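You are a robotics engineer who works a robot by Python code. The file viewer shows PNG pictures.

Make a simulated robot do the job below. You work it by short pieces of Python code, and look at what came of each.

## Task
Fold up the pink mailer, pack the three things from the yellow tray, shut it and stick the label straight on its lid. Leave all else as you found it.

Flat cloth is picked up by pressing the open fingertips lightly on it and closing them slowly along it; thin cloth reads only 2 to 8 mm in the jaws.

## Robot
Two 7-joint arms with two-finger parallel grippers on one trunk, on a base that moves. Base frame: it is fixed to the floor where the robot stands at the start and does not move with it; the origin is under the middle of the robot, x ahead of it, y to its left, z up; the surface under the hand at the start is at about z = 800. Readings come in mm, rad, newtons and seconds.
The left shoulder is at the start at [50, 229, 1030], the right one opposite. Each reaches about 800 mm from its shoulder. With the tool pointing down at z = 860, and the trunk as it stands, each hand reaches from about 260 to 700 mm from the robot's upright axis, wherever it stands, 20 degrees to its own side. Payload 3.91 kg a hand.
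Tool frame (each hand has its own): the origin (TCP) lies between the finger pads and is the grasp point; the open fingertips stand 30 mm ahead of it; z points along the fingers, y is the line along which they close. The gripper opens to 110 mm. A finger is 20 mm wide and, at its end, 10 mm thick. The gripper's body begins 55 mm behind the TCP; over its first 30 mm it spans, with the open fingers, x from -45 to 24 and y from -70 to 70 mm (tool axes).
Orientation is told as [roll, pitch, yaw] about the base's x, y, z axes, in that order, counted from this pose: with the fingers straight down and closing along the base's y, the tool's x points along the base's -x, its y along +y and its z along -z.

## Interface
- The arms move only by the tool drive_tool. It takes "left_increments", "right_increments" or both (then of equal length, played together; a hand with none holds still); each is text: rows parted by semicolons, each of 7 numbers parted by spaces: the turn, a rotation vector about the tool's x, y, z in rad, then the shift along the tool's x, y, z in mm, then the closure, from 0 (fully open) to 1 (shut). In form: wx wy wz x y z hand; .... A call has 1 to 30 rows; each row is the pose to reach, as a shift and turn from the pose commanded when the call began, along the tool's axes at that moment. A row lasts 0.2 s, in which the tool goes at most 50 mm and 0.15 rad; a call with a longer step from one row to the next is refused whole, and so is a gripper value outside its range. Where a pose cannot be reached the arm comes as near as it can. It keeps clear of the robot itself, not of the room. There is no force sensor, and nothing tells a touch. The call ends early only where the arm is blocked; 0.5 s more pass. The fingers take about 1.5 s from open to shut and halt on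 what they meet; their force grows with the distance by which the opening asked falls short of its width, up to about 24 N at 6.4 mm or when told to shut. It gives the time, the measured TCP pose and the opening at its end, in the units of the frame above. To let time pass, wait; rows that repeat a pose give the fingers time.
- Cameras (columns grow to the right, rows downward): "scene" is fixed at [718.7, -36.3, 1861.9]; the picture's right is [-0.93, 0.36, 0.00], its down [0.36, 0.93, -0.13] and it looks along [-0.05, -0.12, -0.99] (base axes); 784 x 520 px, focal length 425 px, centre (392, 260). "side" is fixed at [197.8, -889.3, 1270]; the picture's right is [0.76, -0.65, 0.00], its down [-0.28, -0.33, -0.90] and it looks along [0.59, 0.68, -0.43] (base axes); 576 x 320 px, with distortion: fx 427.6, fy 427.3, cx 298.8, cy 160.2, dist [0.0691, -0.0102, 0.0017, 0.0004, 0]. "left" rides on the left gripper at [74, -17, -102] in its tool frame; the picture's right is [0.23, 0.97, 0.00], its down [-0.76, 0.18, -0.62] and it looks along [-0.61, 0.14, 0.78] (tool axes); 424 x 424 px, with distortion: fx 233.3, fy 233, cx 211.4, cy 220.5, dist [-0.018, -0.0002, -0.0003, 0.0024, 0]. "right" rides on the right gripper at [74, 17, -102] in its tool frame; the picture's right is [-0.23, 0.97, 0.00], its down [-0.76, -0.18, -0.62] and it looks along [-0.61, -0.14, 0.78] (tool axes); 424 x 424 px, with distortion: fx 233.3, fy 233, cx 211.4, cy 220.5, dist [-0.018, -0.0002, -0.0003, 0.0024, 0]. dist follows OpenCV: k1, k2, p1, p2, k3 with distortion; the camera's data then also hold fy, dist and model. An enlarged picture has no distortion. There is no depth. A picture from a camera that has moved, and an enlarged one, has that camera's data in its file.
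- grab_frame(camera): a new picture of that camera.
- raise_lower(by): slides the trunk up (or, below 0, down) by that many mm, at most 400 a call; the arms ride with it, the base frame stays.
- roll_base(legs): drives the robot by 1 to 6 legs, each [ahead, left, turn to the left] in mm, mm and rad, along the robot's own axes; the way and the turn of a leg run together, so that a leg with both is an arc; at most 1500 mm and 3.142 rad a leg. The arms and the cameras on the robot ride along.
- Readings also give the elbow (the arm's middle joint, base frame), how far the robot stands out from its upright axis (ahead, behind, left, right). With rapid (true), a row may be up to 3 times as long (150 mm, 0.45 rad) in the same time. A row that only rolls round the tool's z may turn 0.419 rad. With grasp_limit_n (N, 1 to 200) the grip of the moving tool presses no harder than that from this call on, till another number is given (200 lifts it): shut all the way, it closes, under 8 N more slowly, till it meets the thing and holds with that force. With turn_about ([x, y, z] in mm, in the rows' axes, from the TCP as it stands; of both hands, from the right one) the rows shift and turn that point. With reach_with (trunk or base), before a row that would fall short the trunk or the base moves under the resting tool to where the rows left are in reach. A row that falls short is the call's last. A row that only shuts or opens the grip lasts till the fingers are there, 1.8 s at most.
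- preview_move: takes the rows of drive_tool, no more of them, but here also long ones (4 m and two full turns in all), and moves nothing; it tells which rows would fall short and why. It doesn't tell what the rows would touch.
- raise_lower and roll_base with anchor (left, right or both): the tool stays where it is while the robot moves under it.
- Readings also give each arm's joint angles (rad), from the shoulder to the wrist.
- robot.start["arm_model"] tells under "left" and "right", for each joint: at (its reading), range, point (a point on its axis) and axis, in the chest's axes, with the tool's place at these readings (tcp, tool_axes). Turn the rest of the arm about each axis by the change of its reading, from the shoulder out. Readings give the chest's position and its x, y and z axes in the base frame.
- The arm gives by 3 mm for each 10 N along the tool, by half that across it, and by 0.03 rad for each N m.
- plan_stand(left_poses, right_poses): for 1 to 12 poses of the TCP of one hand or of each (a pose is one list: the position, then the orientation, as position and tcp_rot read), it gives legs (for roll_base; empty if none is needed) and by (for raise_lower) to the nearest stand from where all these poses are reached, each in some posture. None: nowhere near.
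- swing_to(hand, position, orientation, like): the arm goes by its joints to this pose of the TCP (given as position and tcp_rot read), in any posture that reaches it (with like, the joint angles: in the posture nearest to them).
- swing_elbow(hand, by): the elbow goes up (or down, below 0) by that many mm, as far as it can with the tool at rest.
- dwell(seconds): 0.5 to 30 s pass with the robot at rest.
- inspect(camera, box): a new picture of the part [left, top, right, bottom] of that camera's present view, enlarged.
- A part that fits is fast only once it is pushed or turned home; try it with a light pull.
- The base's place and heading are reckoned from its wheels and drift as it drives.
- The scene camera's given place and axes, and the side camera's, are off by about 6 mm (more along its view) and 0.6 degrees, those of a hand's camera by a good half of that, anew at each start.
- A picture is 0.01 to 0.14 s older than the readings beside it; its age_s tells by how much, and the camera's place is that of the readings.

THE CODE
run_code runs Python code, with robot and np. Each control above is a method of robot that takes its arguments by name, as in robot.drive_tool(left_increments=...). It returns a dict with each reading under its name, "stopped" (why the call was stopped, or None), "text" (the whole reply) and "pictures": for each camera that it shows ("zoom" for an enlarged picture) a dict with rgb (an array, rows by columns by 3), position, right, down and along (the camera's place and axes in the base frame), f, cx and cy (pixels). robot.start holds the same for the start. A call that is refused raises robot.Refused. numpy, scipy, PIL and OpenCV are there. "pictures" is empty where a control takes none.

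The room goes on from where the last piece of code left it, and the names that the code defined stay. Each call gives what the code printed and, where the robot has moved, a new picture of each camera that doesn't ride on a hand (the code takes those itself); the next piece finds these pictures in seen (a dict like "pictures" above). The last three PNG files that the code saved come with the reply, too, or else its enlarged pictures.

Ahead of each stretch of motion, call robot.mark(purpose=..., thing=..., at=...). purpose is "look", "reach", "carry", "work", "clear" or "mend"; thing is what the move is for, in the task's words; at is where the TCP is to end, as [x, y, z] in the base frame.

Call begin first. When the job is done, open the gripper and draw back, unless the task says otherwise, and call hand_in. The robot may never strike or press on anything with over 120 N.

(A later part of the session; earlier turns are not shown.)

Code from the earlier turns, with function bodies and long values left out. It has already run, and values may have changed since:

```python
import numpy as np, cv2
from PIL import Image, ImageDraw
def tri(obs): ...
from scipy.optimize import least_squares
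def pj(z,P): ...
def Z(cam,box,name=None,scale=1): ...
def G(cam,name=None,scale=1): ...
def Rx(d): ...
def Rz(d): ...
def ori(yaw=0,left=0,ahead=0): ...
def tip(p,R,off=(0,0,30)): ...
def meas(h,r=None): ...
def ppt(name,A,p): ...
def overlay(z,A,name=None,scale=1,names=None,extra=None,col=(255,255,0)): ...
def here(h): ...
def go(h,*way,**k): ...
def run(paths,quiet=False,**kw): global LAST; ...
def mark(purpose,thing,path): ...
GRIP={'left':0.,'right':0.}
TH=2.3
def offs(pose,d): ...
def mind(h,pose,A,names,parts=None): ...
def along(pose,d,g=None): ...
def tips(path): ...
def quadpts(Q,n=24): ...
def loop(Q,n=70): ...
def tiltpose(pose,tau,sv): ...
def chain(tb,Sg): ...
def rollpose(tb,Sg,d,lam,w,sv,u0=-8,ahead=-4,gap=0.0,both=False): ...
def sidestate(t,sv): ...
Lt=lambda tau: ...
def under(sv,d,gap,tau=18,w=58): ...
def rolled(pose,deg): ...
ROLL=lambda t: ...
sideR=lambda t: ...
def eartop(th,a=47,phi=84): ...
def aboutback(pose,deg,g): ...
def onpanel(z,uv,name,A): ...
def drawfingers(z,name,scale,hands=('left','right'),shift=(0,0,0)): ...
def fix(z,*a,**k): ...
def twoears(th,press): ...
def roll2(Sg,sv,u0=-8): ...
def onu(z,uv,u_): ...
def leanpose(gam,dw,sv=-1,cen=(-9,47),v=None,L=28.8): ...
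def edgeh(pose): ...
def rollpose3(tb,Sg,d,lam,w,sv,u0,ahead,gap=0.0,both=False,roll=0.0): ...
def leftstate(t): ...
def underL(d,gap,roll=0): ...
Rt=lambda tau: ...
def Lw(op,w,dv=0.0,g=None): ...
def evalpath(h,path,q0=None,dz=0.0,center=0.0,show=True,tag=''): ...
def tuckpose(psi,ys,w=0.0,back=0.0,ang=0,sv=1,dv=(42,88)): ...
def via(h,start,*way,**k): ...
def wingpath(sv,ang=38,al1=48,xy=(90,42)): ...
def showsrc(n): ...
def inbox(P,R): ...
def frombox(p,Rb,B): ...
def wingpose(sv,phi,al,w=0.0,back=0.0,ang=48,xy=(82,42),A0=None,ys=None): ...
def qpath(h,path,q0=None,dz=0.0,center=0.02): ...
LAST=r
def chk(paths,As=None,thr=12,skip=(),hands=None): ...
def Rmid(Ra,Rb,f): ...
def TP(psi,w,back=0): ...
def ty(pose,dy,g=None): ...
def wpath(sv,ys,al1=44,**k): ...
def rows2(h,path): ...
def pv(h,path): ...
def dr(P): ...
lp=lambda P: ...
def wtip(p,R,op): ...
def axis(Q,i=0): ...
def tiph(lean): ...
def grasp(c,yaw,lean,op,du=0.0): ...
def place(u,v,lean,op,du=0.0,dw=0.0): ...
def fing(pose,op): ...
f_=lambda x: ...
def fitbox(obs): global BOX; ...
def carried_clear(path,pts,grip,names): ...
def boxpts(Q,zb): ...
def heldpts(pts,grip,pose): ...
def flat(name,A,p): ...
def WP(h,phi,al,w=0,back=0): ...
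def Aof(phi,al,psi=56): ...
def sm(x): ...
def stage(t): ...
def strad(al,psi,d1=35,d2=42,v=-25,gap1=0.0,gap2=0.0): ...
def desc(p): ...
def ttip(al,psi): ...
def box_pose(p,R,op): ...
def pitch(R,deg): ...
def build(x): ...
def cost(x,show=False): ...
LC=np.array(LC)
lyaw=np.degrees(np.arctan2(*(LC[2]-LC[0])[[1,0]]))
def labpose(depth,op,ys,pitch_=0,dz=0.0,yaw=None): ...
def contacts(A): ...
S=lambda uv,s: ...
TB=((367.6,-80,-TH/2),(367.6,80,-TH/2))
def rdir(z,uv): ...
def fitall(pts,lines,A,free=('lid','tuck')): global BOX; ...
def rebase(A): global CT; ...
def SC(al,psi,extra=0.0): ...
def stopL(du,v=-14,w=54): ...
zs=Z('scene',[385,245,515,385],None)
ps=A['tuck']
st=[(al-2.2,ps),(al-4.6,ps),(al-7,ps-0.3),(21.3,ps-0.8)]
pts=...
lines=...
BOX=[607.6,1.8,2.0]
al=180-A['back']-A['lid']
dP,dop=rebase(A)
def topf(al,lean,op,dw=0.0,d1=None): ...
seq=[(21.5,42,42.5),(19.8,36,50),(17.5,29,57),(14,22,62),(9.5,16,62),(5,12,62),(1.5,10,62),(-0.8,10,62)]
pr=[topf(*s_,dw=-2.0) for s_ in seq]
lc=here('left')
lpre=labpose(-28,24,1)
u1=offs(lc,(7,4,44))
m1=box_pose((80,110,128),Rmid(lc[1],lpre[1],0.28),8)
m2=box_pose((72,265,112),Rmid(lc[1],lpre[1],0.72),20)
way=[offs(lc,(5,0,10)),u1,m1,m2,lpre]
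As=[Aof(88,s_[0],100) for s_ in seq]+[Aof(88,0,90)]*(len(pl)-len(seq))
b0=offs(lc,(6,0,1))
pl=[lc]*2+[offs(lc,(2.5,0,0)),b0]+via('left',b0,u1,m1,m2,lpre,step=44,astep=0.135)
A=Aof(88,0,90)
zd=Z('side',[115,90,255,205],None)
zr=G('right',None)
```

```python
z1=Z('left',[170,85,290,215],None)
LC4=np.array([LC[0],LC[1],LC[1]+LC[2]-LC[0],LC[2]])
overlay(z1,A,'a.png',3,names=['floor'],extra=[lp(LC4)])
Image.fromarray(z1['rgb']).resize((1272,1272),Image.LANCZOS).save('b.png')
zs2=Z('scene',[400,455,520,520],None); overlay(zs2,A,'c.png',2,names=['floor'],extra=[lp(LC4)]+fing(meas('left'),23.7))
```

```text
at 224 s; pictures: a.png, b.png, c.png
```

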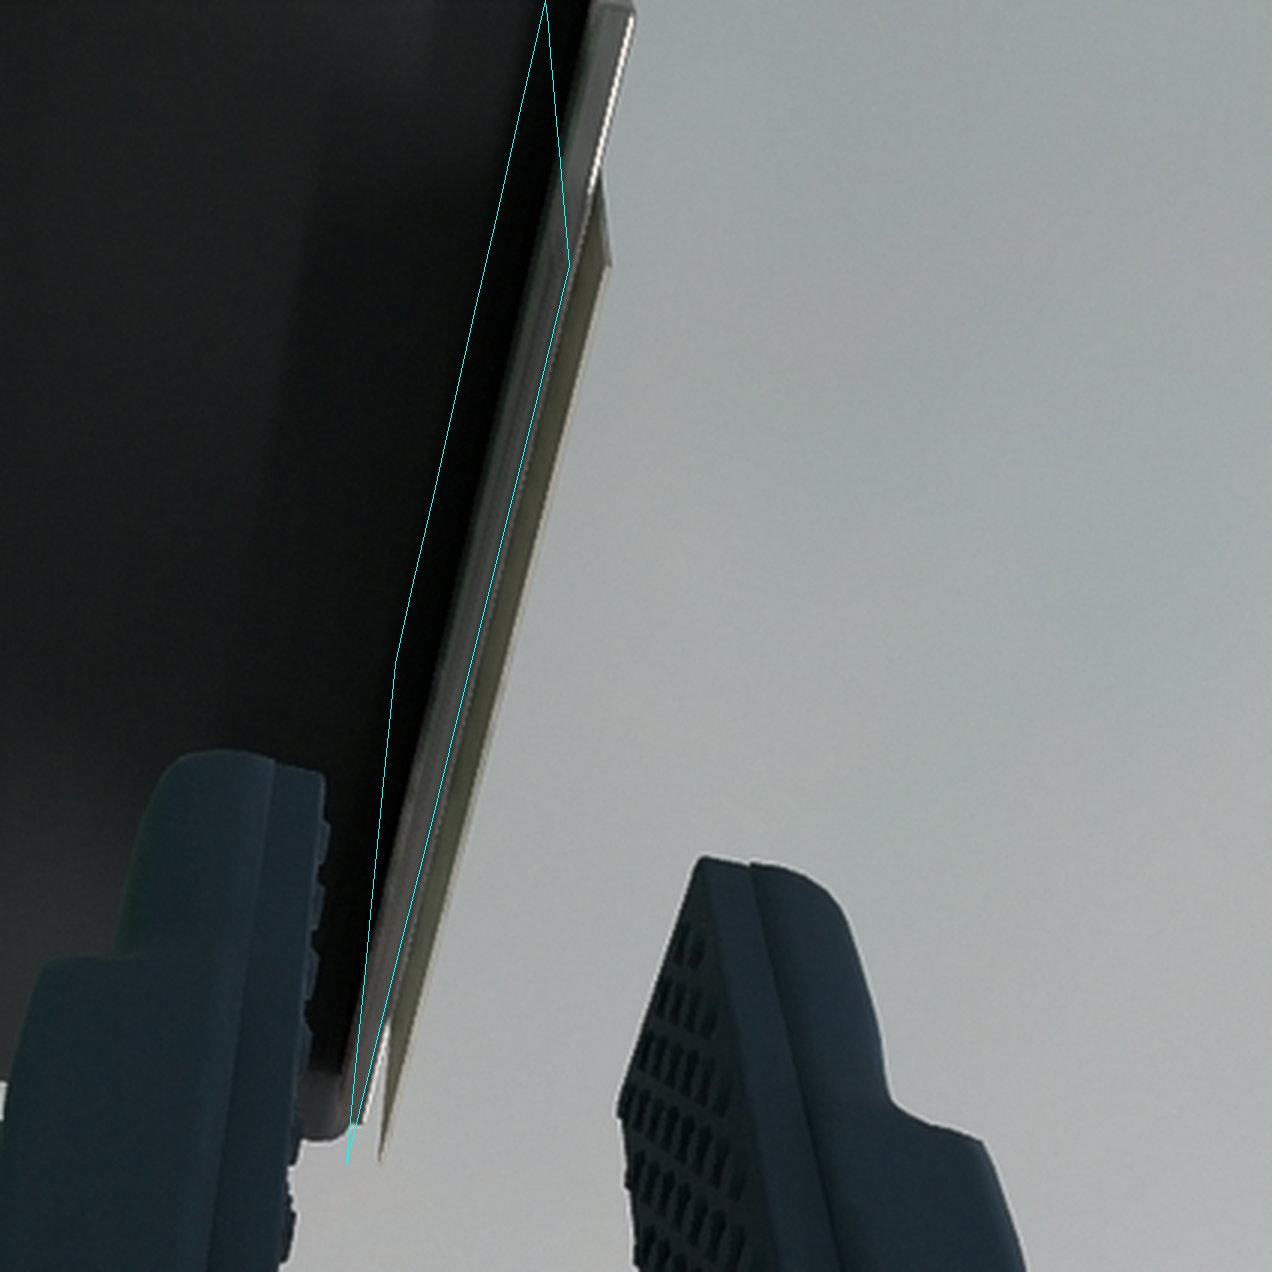

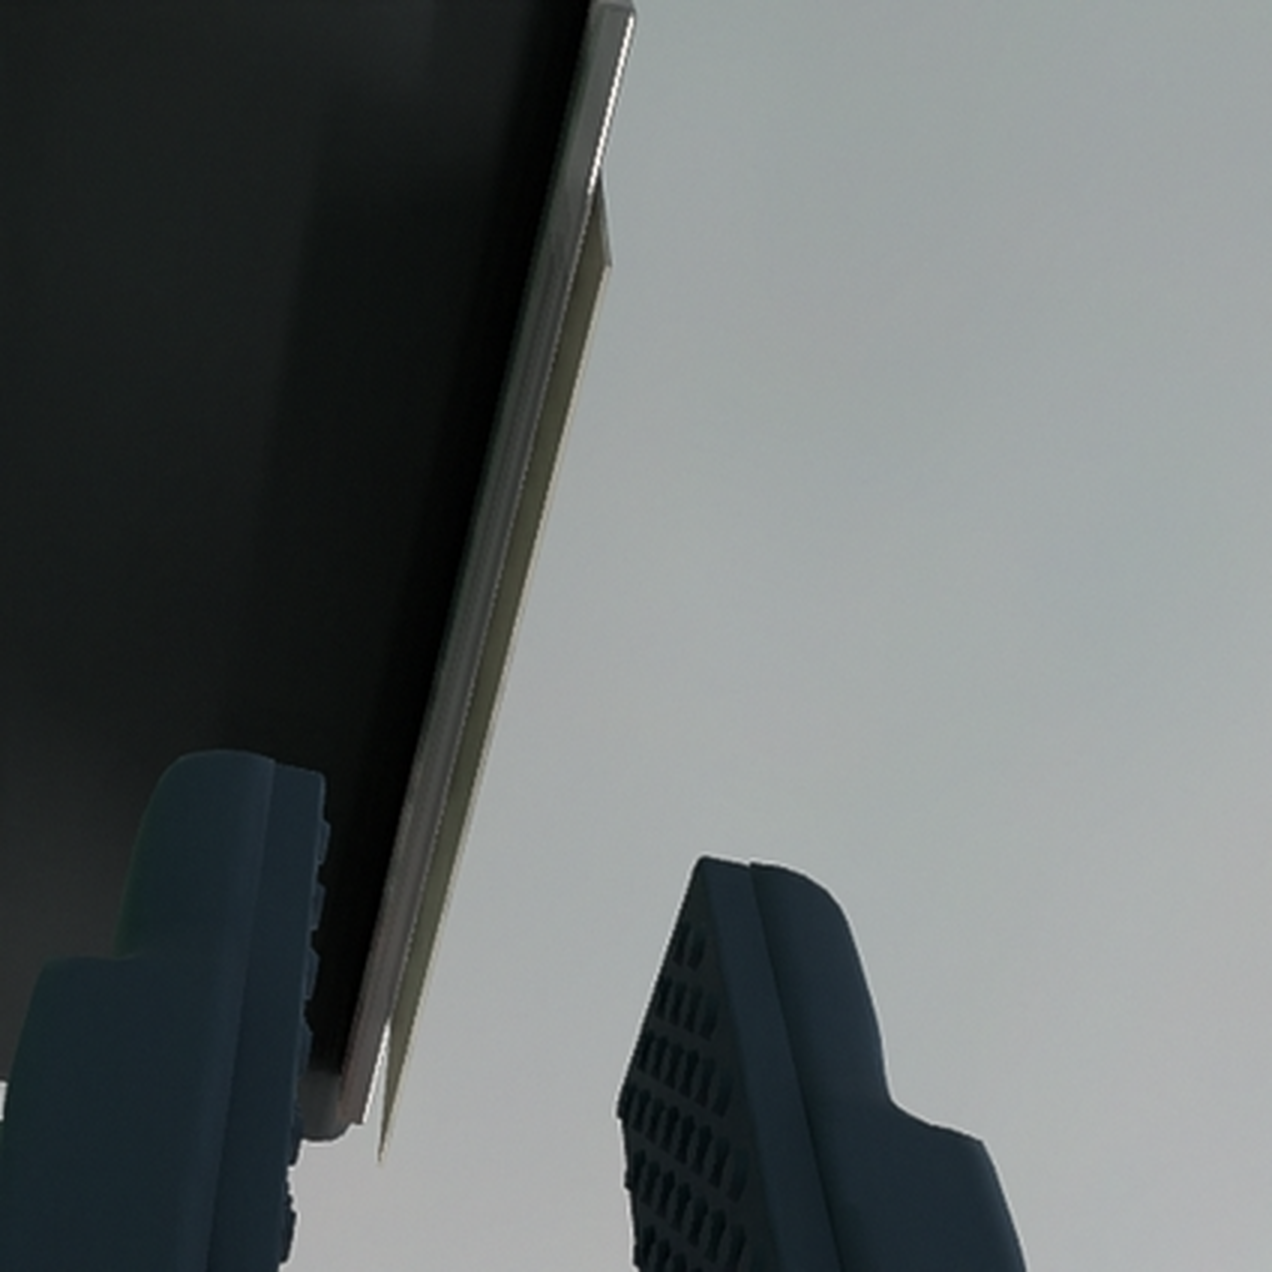

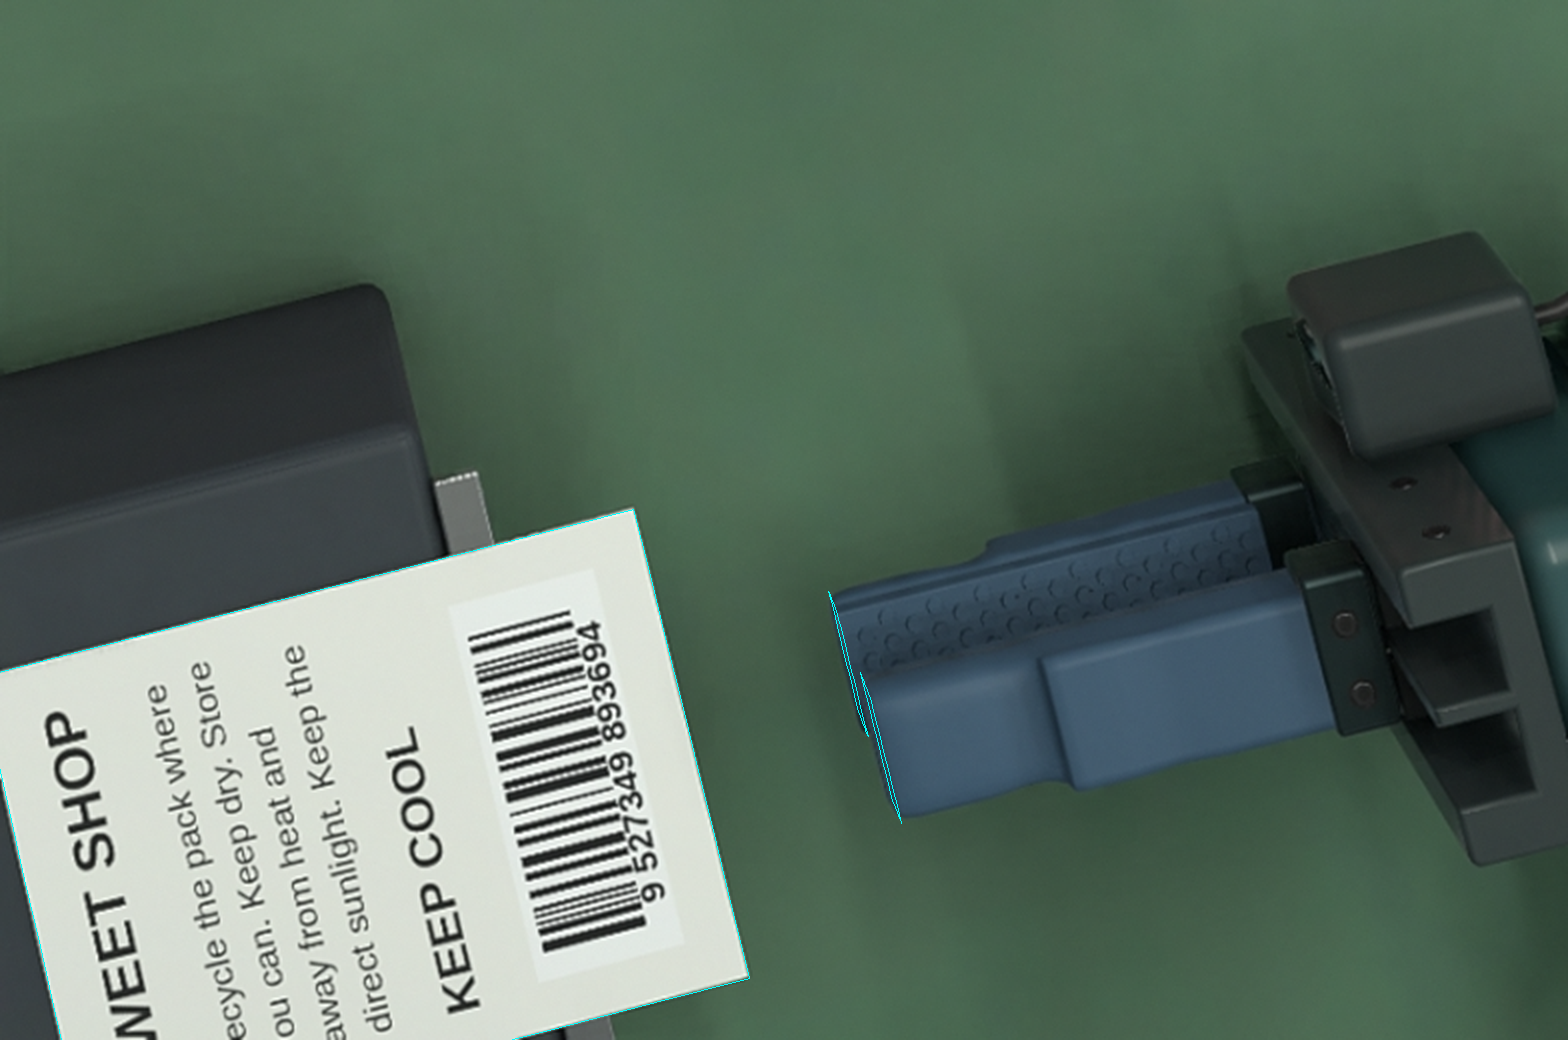

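```python
Pl,Rl=meas('left'); op=LAST['left_gripper_width']
for nm,q,uv in [('low',(10,-op/2,30),(326,775)),('up',(10,op/2,30),(700,857)),('up2',(-10,op/2,30),(617,1110))]:
    print(nm,(pj(z1,(Pl+Rl@q)[None])[0]*3).round(),uv)
for i,uv,uvs in [(1,(611,265),(749,978)),(0,(380,1164),(634,508))]:
    P,e=tri([(z1,np.array(uv)/3),(zs2,np.array(uvs)/2)]); print(P.round(1),np.round(e,1),LC[i].round(1))
    r_=least_squares(lambda h:pj(z1,(LC[i]+[0,0,h[0]])[None])[0]-np.array(uv)/3,[0]); print('dz',r_.x.round(1),r_.fun.round(1))
print((Pl+Rl@[0,0,30]).round(1),Rl.round(3))
```

```text
low [303. 783.] (326, 775)
up [660. 859.] (700, 857)
up2 [ 581. 1110.] (617, 1110)
[743.9 413.9 876.7] [0.9 0.9] [743.6 414.1 874.4]
dz [2.7] [-0.9  3.5]
[734.8 338.5 876.5] [0.8 0.8] [734.4 339.  873.8]
dz [2.9] [-0.4  2.4]
[709.7 381.1 874.6] [[ 0.124  0.007  0.992]
 [ 0.992 -0.004 -0.124]
 [ 0.003  1.    -0.008]]
at 224 s; pictures: none, as the robot has not moved
```

```python
BOX=[604.2,1.6,2.0]
rc=here('right')
pr1=[offs(rc,(0,0,-2)),offs(rc,(0,0,-4)),offs(rc,(0,0,-4))]
rwait=(*tip((22,-150,128),Rx(14)@ori(0,0,-8)),1-36/110)
up=offs(rc,(0,0,22)); m=box_pose((-45,-65,128),Rmid(rc[1],rwait[1],0.35),48)
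pr2=via('right',pr1[-1],up,m,rwait,step=36,astep=0.135); tips(pr2)
pl=[labpose(-10,22,1),labpose(7,19,1),labpose(16,14,1),labpose(17.5,10,1),labpose(17.5,0,1)]
chk({'right':pr1+pr2},[Aof(88,0,90)]*(3+len(pr2)),thr=15)
mark('work','pink mailer lid',pr1)
run({'right':pr1})
mark('reach','label',pl)
n=len(pr2); plf=pl[:-1]+[pl[-2]]*0+[pl[-1]]
run({'left':pl,'right':pr2})
A=Aof(88,0,90)
zd=Z('side',[115,90,255,205],None); overlay(zd,A,'a.png',2.6,names=['lid','topR','outR','front'])
zs2=Z('scene',[385,460,505,520],None); overlay(zs2,A,'b.png',2,names=['floor'],extra=[lp(LC4)])
zs=Z('scene',[385,245,515,385],None); overlay(zs,A,'c.png',2,names=['lid'])
```

```text
[[-70, -24, 89], [-69, -26, 102], [-64, -33, 113], [-58, -44, 122], [-50, -58, 127], [-42, -69, 128], [-35, -80, 128], [-27, -91, 128], [-18, -102, 128], [-10, -112, 128], [-1, -123, 128], [7, -133, 128], [15, -142, 128], [22, -150, 128]]
reach {'right': (np.float64(0.46), 'j3', 2)}
{'right fing lid': (-1.1, 2)}
t 224.2 chest [121.0, -0.3, 1152.2]
left tip [118.1 375.2  75.2] meas-cmd [-2.   0.6  1.2] [0.004 0.005 0.003] w 23.7 q [1.06, 1.16, -1.84, 1.57, -1.24, -0.81, 1.13]
right tip [-71.3 -23.9  68.4] meas-cmd [-1.3 -0.3  3.7] [-0.002 -0.005  0.001] w 62.1 q [1.86, 0.24, -2.1, 1.89, -1.63, 1.05, 0.03]
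t 227.7 chest [121.3, -0.5, 1153.9]
left tip [164.  368.3  75. ] meas-cmd [-1.1  0.9  0.9] [0.    0.003 0.007] w 0.1 q [1.08, 1.04, -1.8, 1.4, -1.24, -0.75, 1.18]
right tip [  22.4 -150.2  128.2] meas-cmd [ 0.4 -0.2  0.2] [0. 0. 0.] w 35.6 q [1.84, 0.72, -1.98, 1.7, -1.34, 1.04, -2.27]
at 228 s; pictures: scene, side, a.png, b.png, c.png
```

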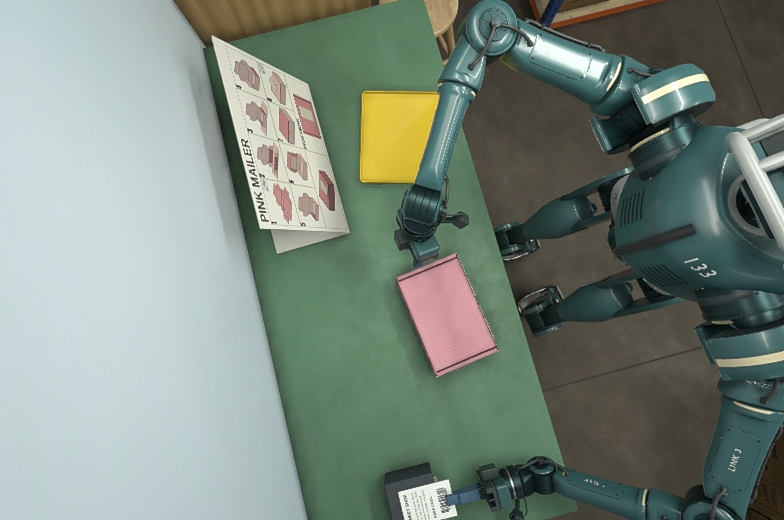

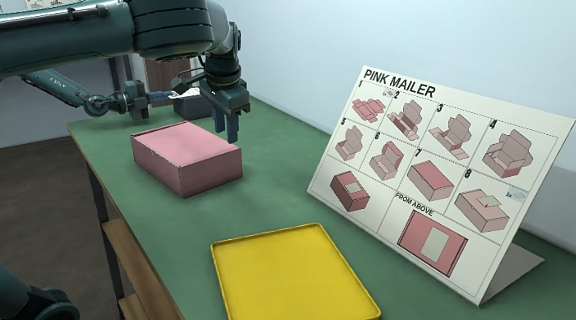

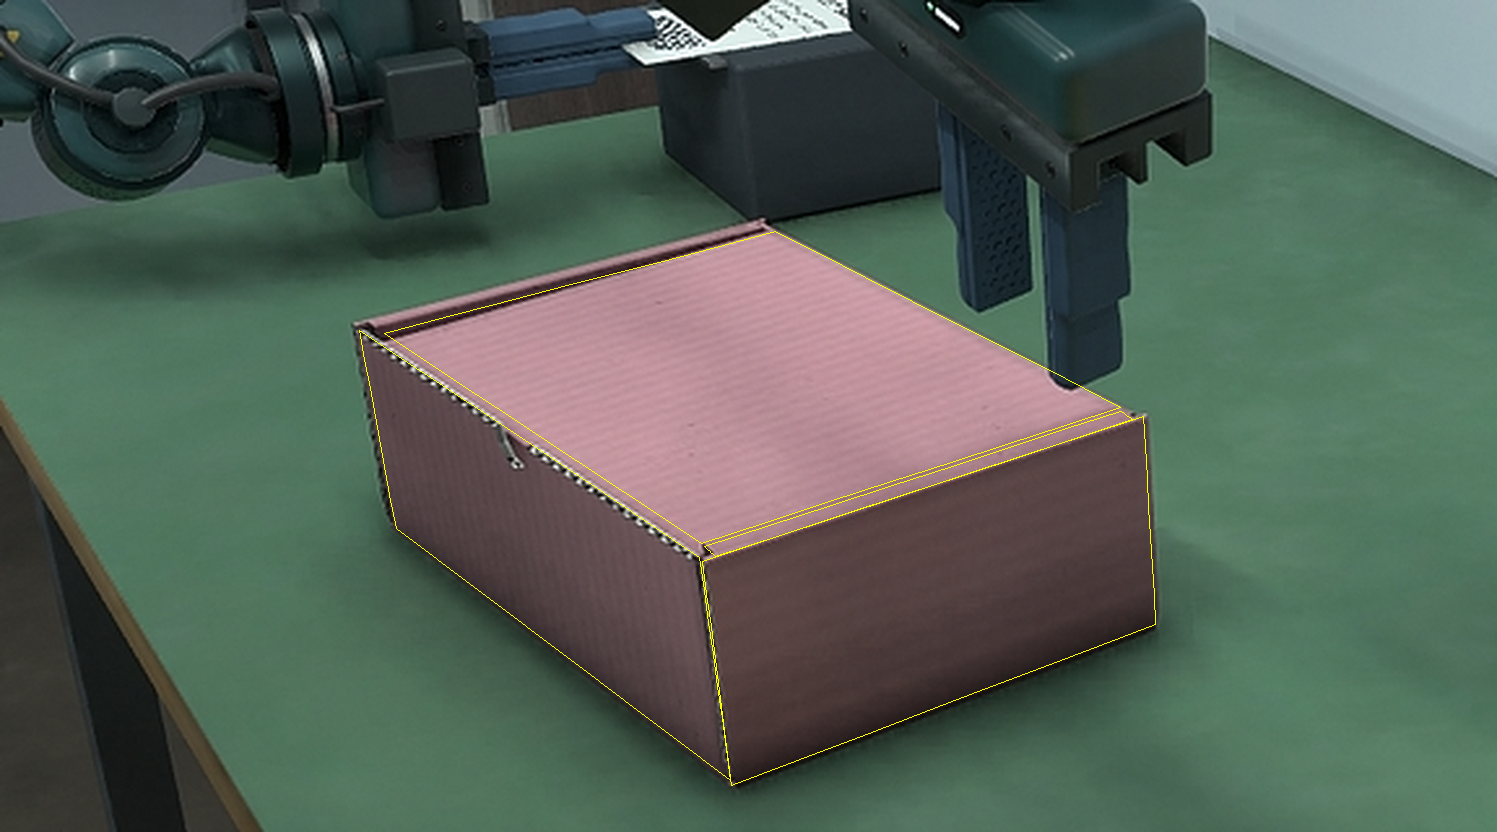

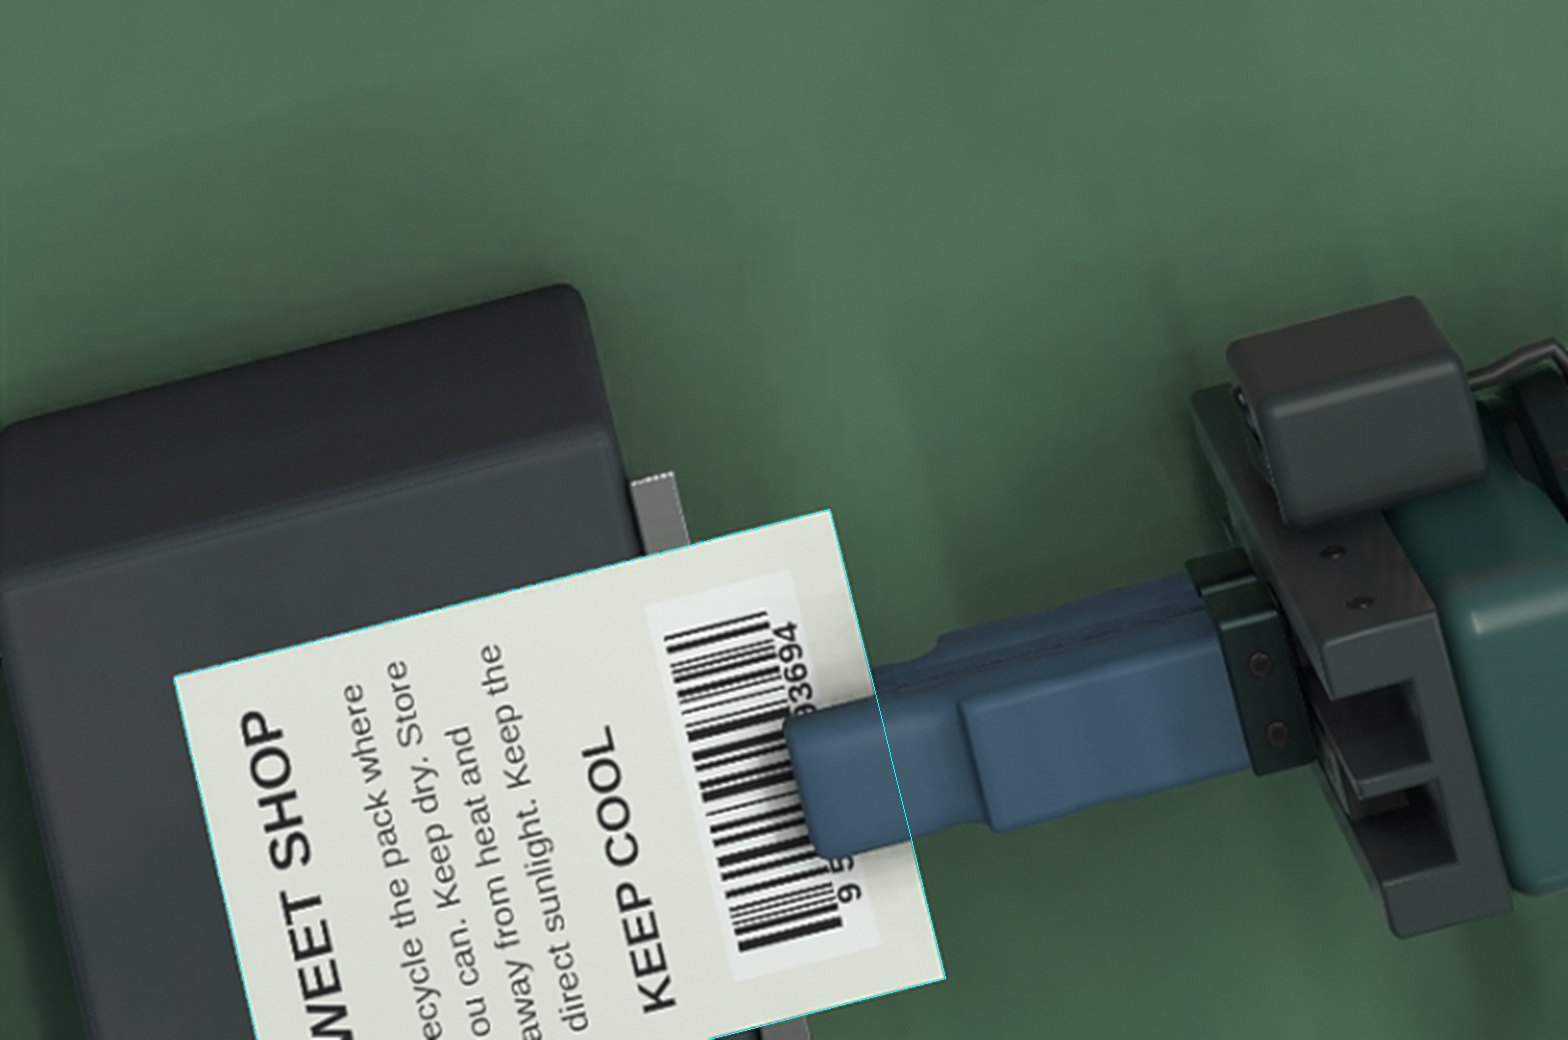

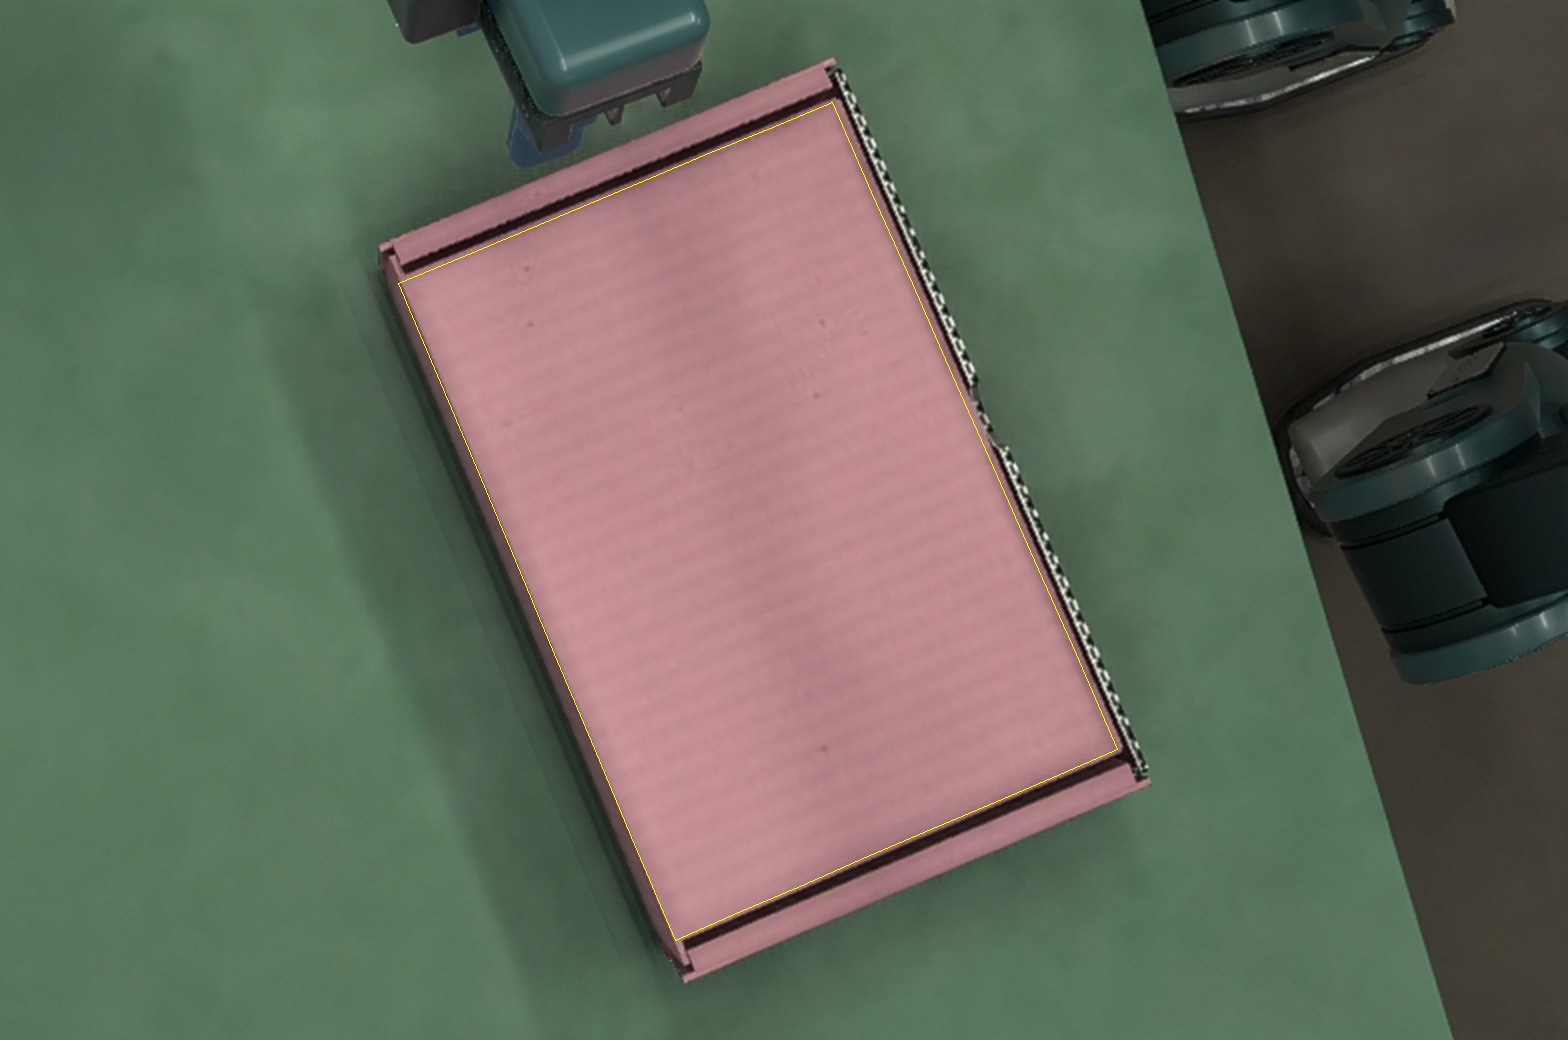

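```python
GLp=meas('left'); lc=here('left'); ez=Rz(lyaw)@[1,0,0]
pl=[(lc[0]-ez*b+[0,0,u_],lc[1],1.0) for b,u_ in [(1,3),(3,9),(8,18),(16,28)]]
mark('carry','label',pl)
run({'left':pl})
Q=heldpts(LC4,GLp,meas('left'))
zs2=Z('scene',[385,460,505,520],None); overlay(zs2,A,'a.png',2,names=['floor'],extra=[lp(Q)])
z1=Z('left',[130,40,310,220],None); overlay(z1,A,'b.png',2.5,names=['floor'],extra=[lp(Q)])
zd2=Z('side',[150,70,225,120],None); overlay(zd2,A,'c.png',2.4,names=['floor'],extra=[lp(Q)])
```

```text
t 228.8 chest [121.2, -0.5, 1153.9]
left tip [148.4 369.9 102.9] meas-cmd [-0.9 -0.   0.9] [0.004 0.006 0.006] w 0.1 q [1.1, 1.14, -1.78, 1.55, -1.19, -0.72, 1.09]
right tip [  22.2 -150.2  128.2] meas-cmd [ 0.3 -0.2  0.2] [0.001 0.003 0.001] w 35.6 q [1.84, 0.72, -1.98, 1.7, -1.34, 1.04, -2.27]
at 229 s; pictures: scene, side, a.png, b.png, c.png
```

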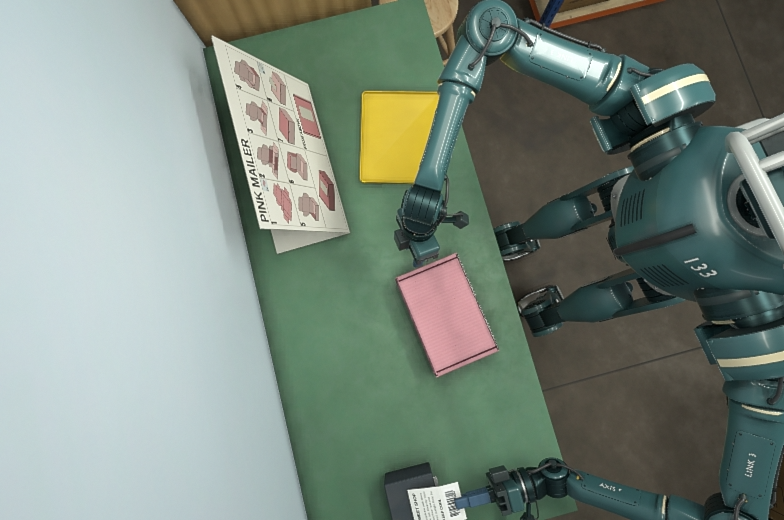

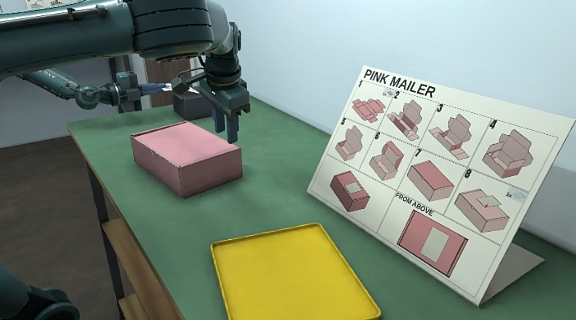

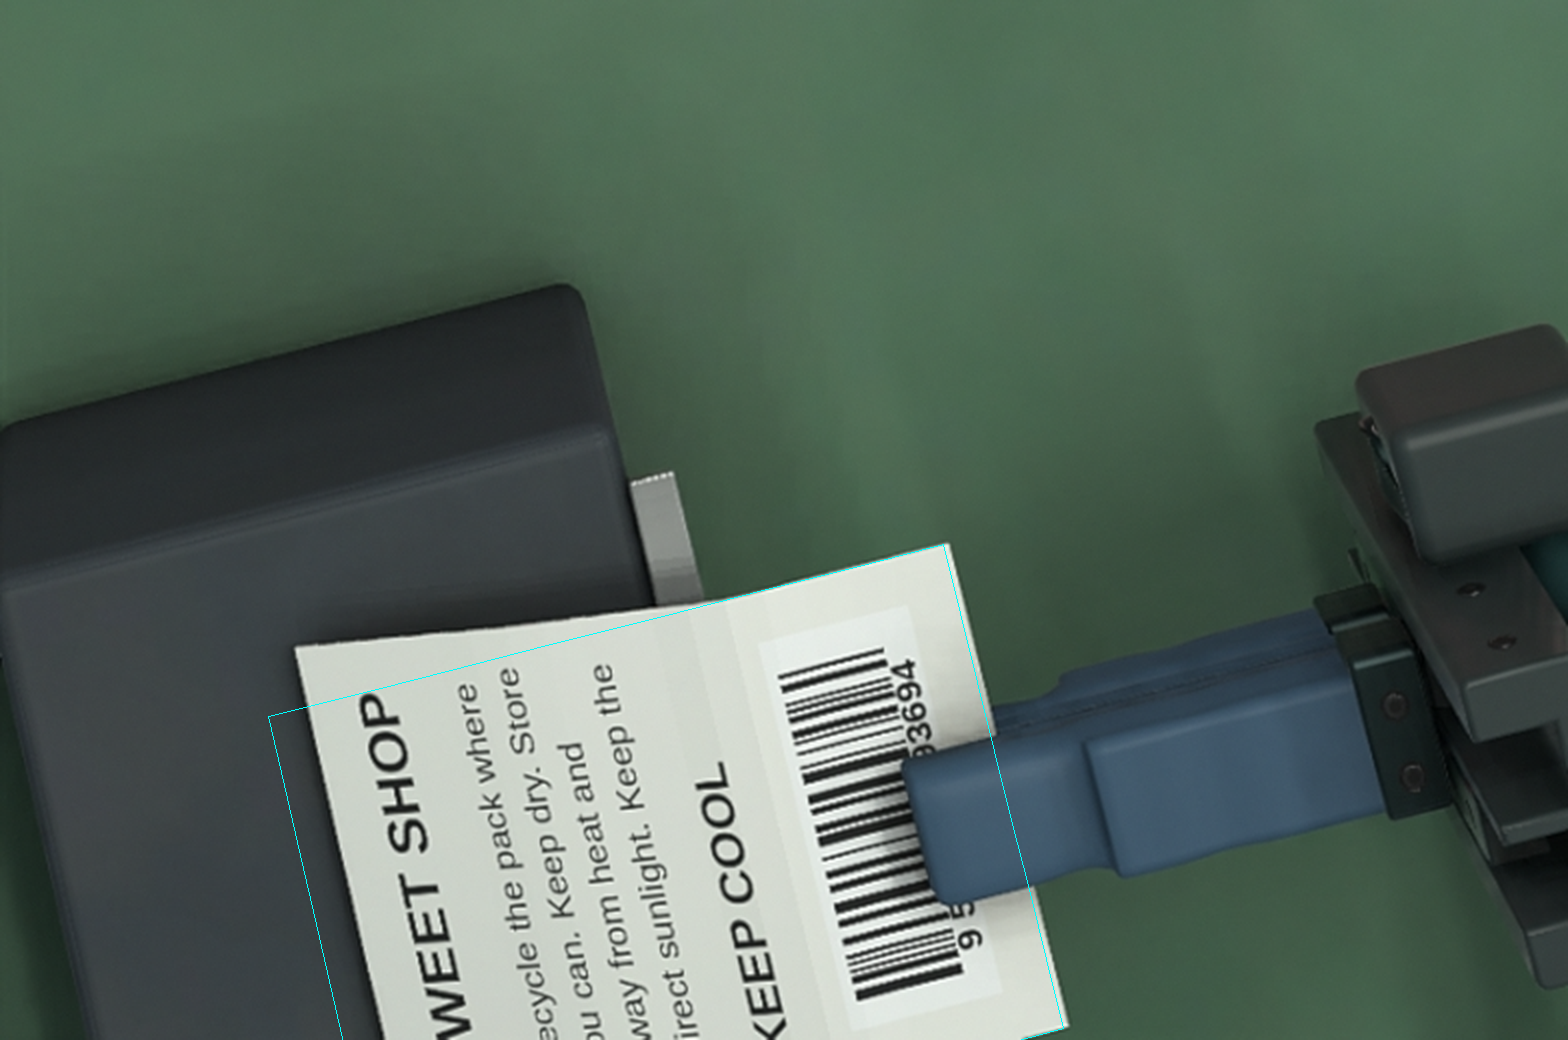

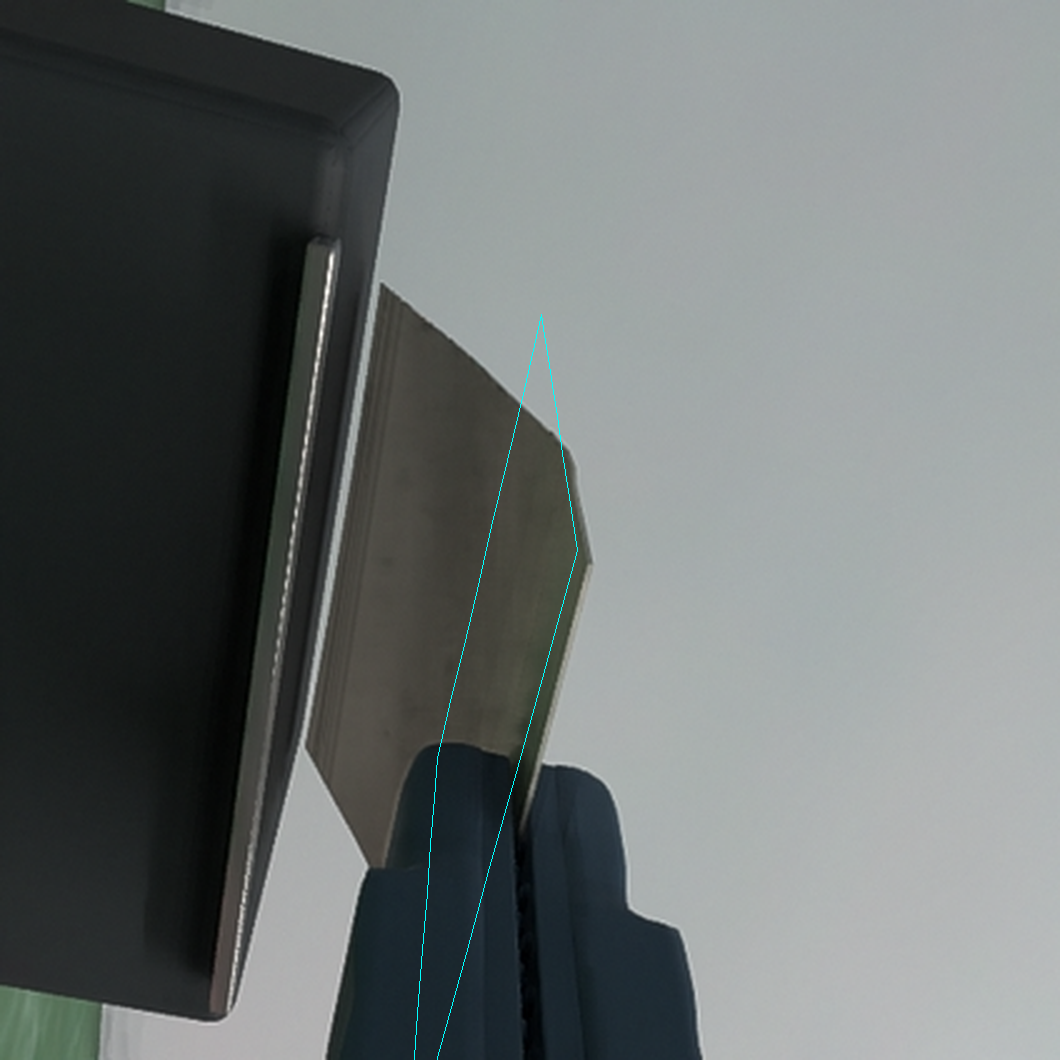

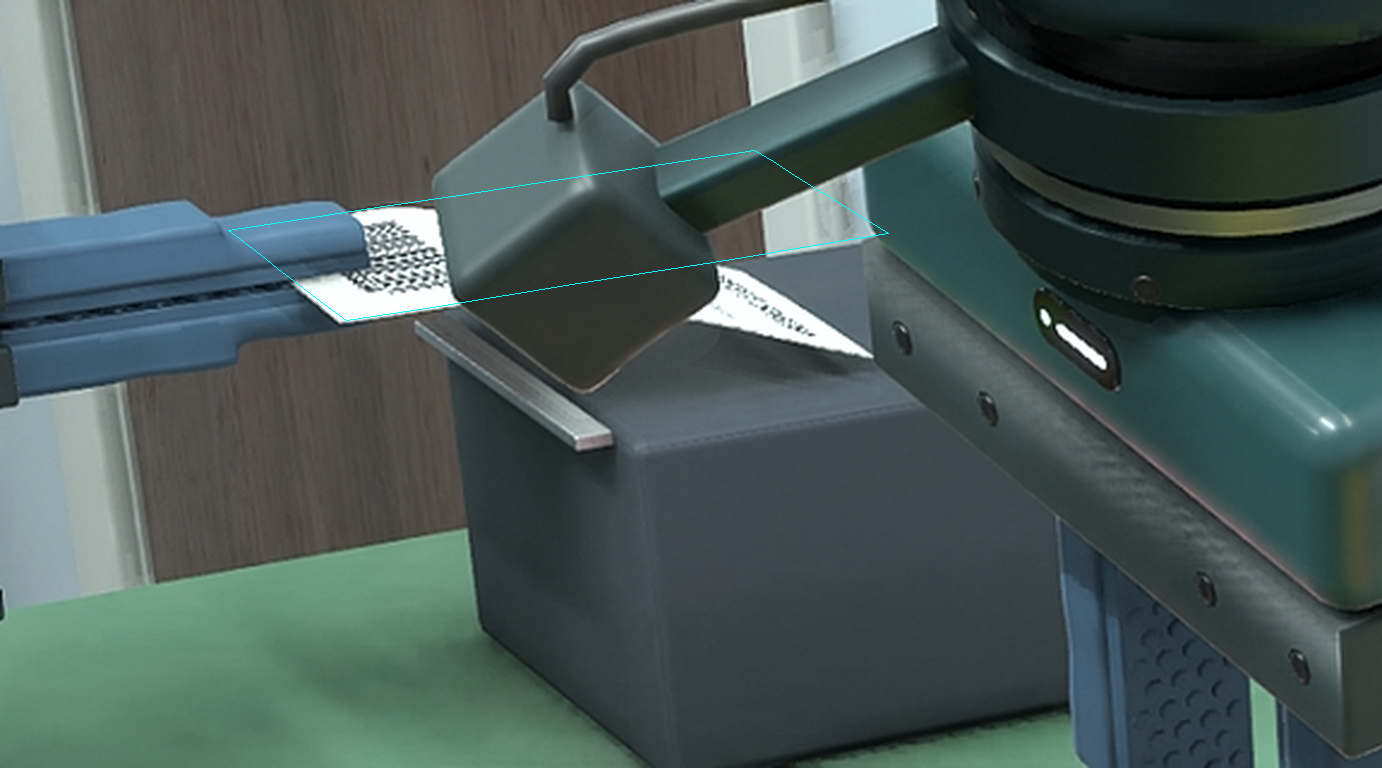

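```python
LU,LV=1.5,-19.0
loc=(LC4-GLp[0])@GLp[1]; print(loc.round(1))
def layp(w,pitch_=0.0,du=0.0,dv=0.0,dyaw=0.0,op=0):
    z=np.array([np.cos(np.radians(pitch_)),0,-np.sin(np.radians(pitch_))]); x=np.array([0,1.,0]); R=Rz(dyaw)@np.c_[x,np.cross(z,x),z]
    return (*tip((LU-56.8+16.4+du,LV+dv,w),R),1-op/110)
lc=here('left'); hov=layp(77+62,0,du=3)
m0=(lc[0]-ez*14+[0,-6,34],lc[1],1.0)
m1=box_pose((70,250,160),Rmid(lc[1],hov[1],0.35),0)
m2=box_pose((-12,90,156),Rmid(lc[1],hov[1],0.8),0)
pl=go('left',m0,m1,m2,hov,step=38,astep=0.1); print(len(pl)); tips(pl)
chk({'left':pl},[Aof(88,0,90)]*len(pl),thr=40)
lay=[layp(w,p_) for w,p_ in [(110,0),(100,3),(90,8)]]
chk({'left':pl+lay},[Aof(88,0,90)]*(len(pl)+3),thr=15)
pv('left',pl+lay+[along(lay[-1],40)])
```

```text
[[-38.7  -1.2  13.6]
 [ 37.1  -0.6  13.8]
 [ 36.3   1.1 127.4]
 [-39.4   0.5 127.2]]
14
[[140, 368, 129], [128, 360, 142], [113, 338, 150], [95, 303, 156], [77, 264, 160], [59, 231, 160], [40, 197, 160], [21, 164, 159], [3, 130, 158], [-10, 97, 156], [-19, 65, 154], [-27, 34, 149], [-32, 6, 144], [-36, -19, 139]]
reach {'left': (np.float64(0.14), 'j6', 13)}
{'left body front': (19.4, 8), 'left body lid': (21.6, 8), 'left body tuck': (22.4, 8), 'left body wingL': (25.0, 8), 'left body efL': (21.5, 8), 'left body outL': (19.3, 8), 'left body topL': (20.2, 8), 'left body inL': (20.4, 8)}
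reach {'left': (np.float64(0.14), 'j6', 13)}
{'left fing front': (3.1, 16), 'left fing lid': (2.0, 16), 'left fing tuck': (2.6, 16)}
every row is in reach
at 229 s; pictures: scene, side
```

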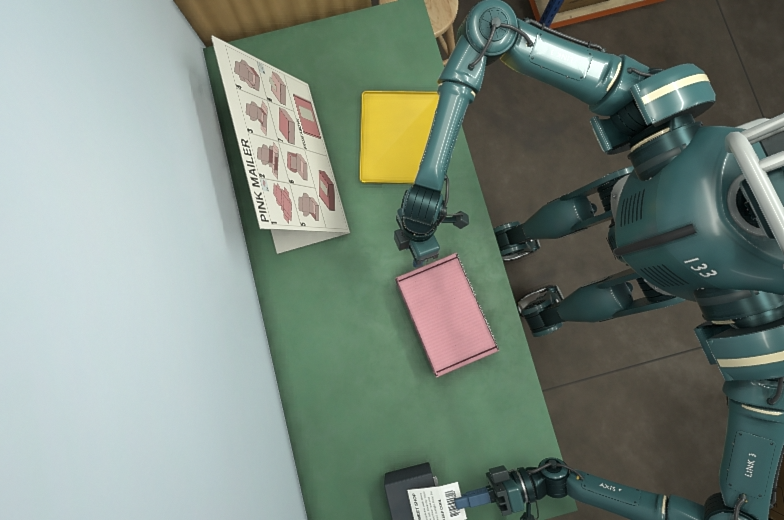

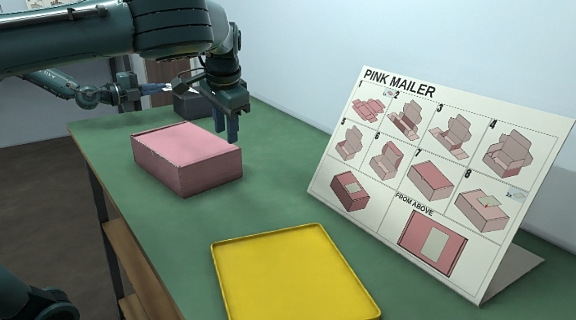

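```python
hov=layp(160,0,du=3)
m1=box_pose((70,250,162),Rmid(lc[1],hov[1],0.35),0)
m2=box_pose((-12,90,163),Rmid(lc[1],hov[1],0.8),0)
pl=go('left',m0,m1,m2,hov,step=36,astep=0.1)
chk({'left':pl},[Aof(88,0,90)]*len(pl),thr=30); pv('left',pl)
mark('carry','label',pl)
run({'left':pl})
Q=heldpts(LC4,GLp,meas('left'))
zs=Z('scene',[385,245,515,385],None); overlay(zs,A,'a.png',2,names=['lid'],extra=[lp(Q)])
z1=Z('left',[110,40,300,230],None); overlay(z1,A,'b.png',2.5,names=['lid'],extra=[lp(Q)])
zd=Z('side',[125,65,255,175],None); overlay(zd,A,'c.png',2.6,names=['lid'],extra=[lp(Q)])
```

```text
reach {'left': (np.float64(0.11), 'j6', 14)}
{'left body front': (25.7, 9), 'left body lid': (28.2, 9), 'left body tuck': (28.3, 9), 'left body efL': (28.0, 9), 'left body outL': (25.3, 9), 'left body topL': (26.6, 9), 'left body inL': (26.7, 9)}
every row is in reach
t 232.4 chest [121.6, 0.5, 1152.4]
left tip [-33.8 -18.7 160. ] meas-cmd [2.1 0.3 0.1] [0.003 0.005 0.001] w 0.1 q [0.76, 0.2, -1.58, 1.99, -0.83, -1.76, -0.15]
right tip [  22.2 -150.   128.3] meas-cmd [ 0.3 -0.   0.3] [0.001 0.003 0.001] w 35.6 q [1.84, 0.72, -1.98, 1.7, -1.34, 1.04, -2.27]
at 232 s; pictures: scene, side, a.png, b.png, c.png
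```

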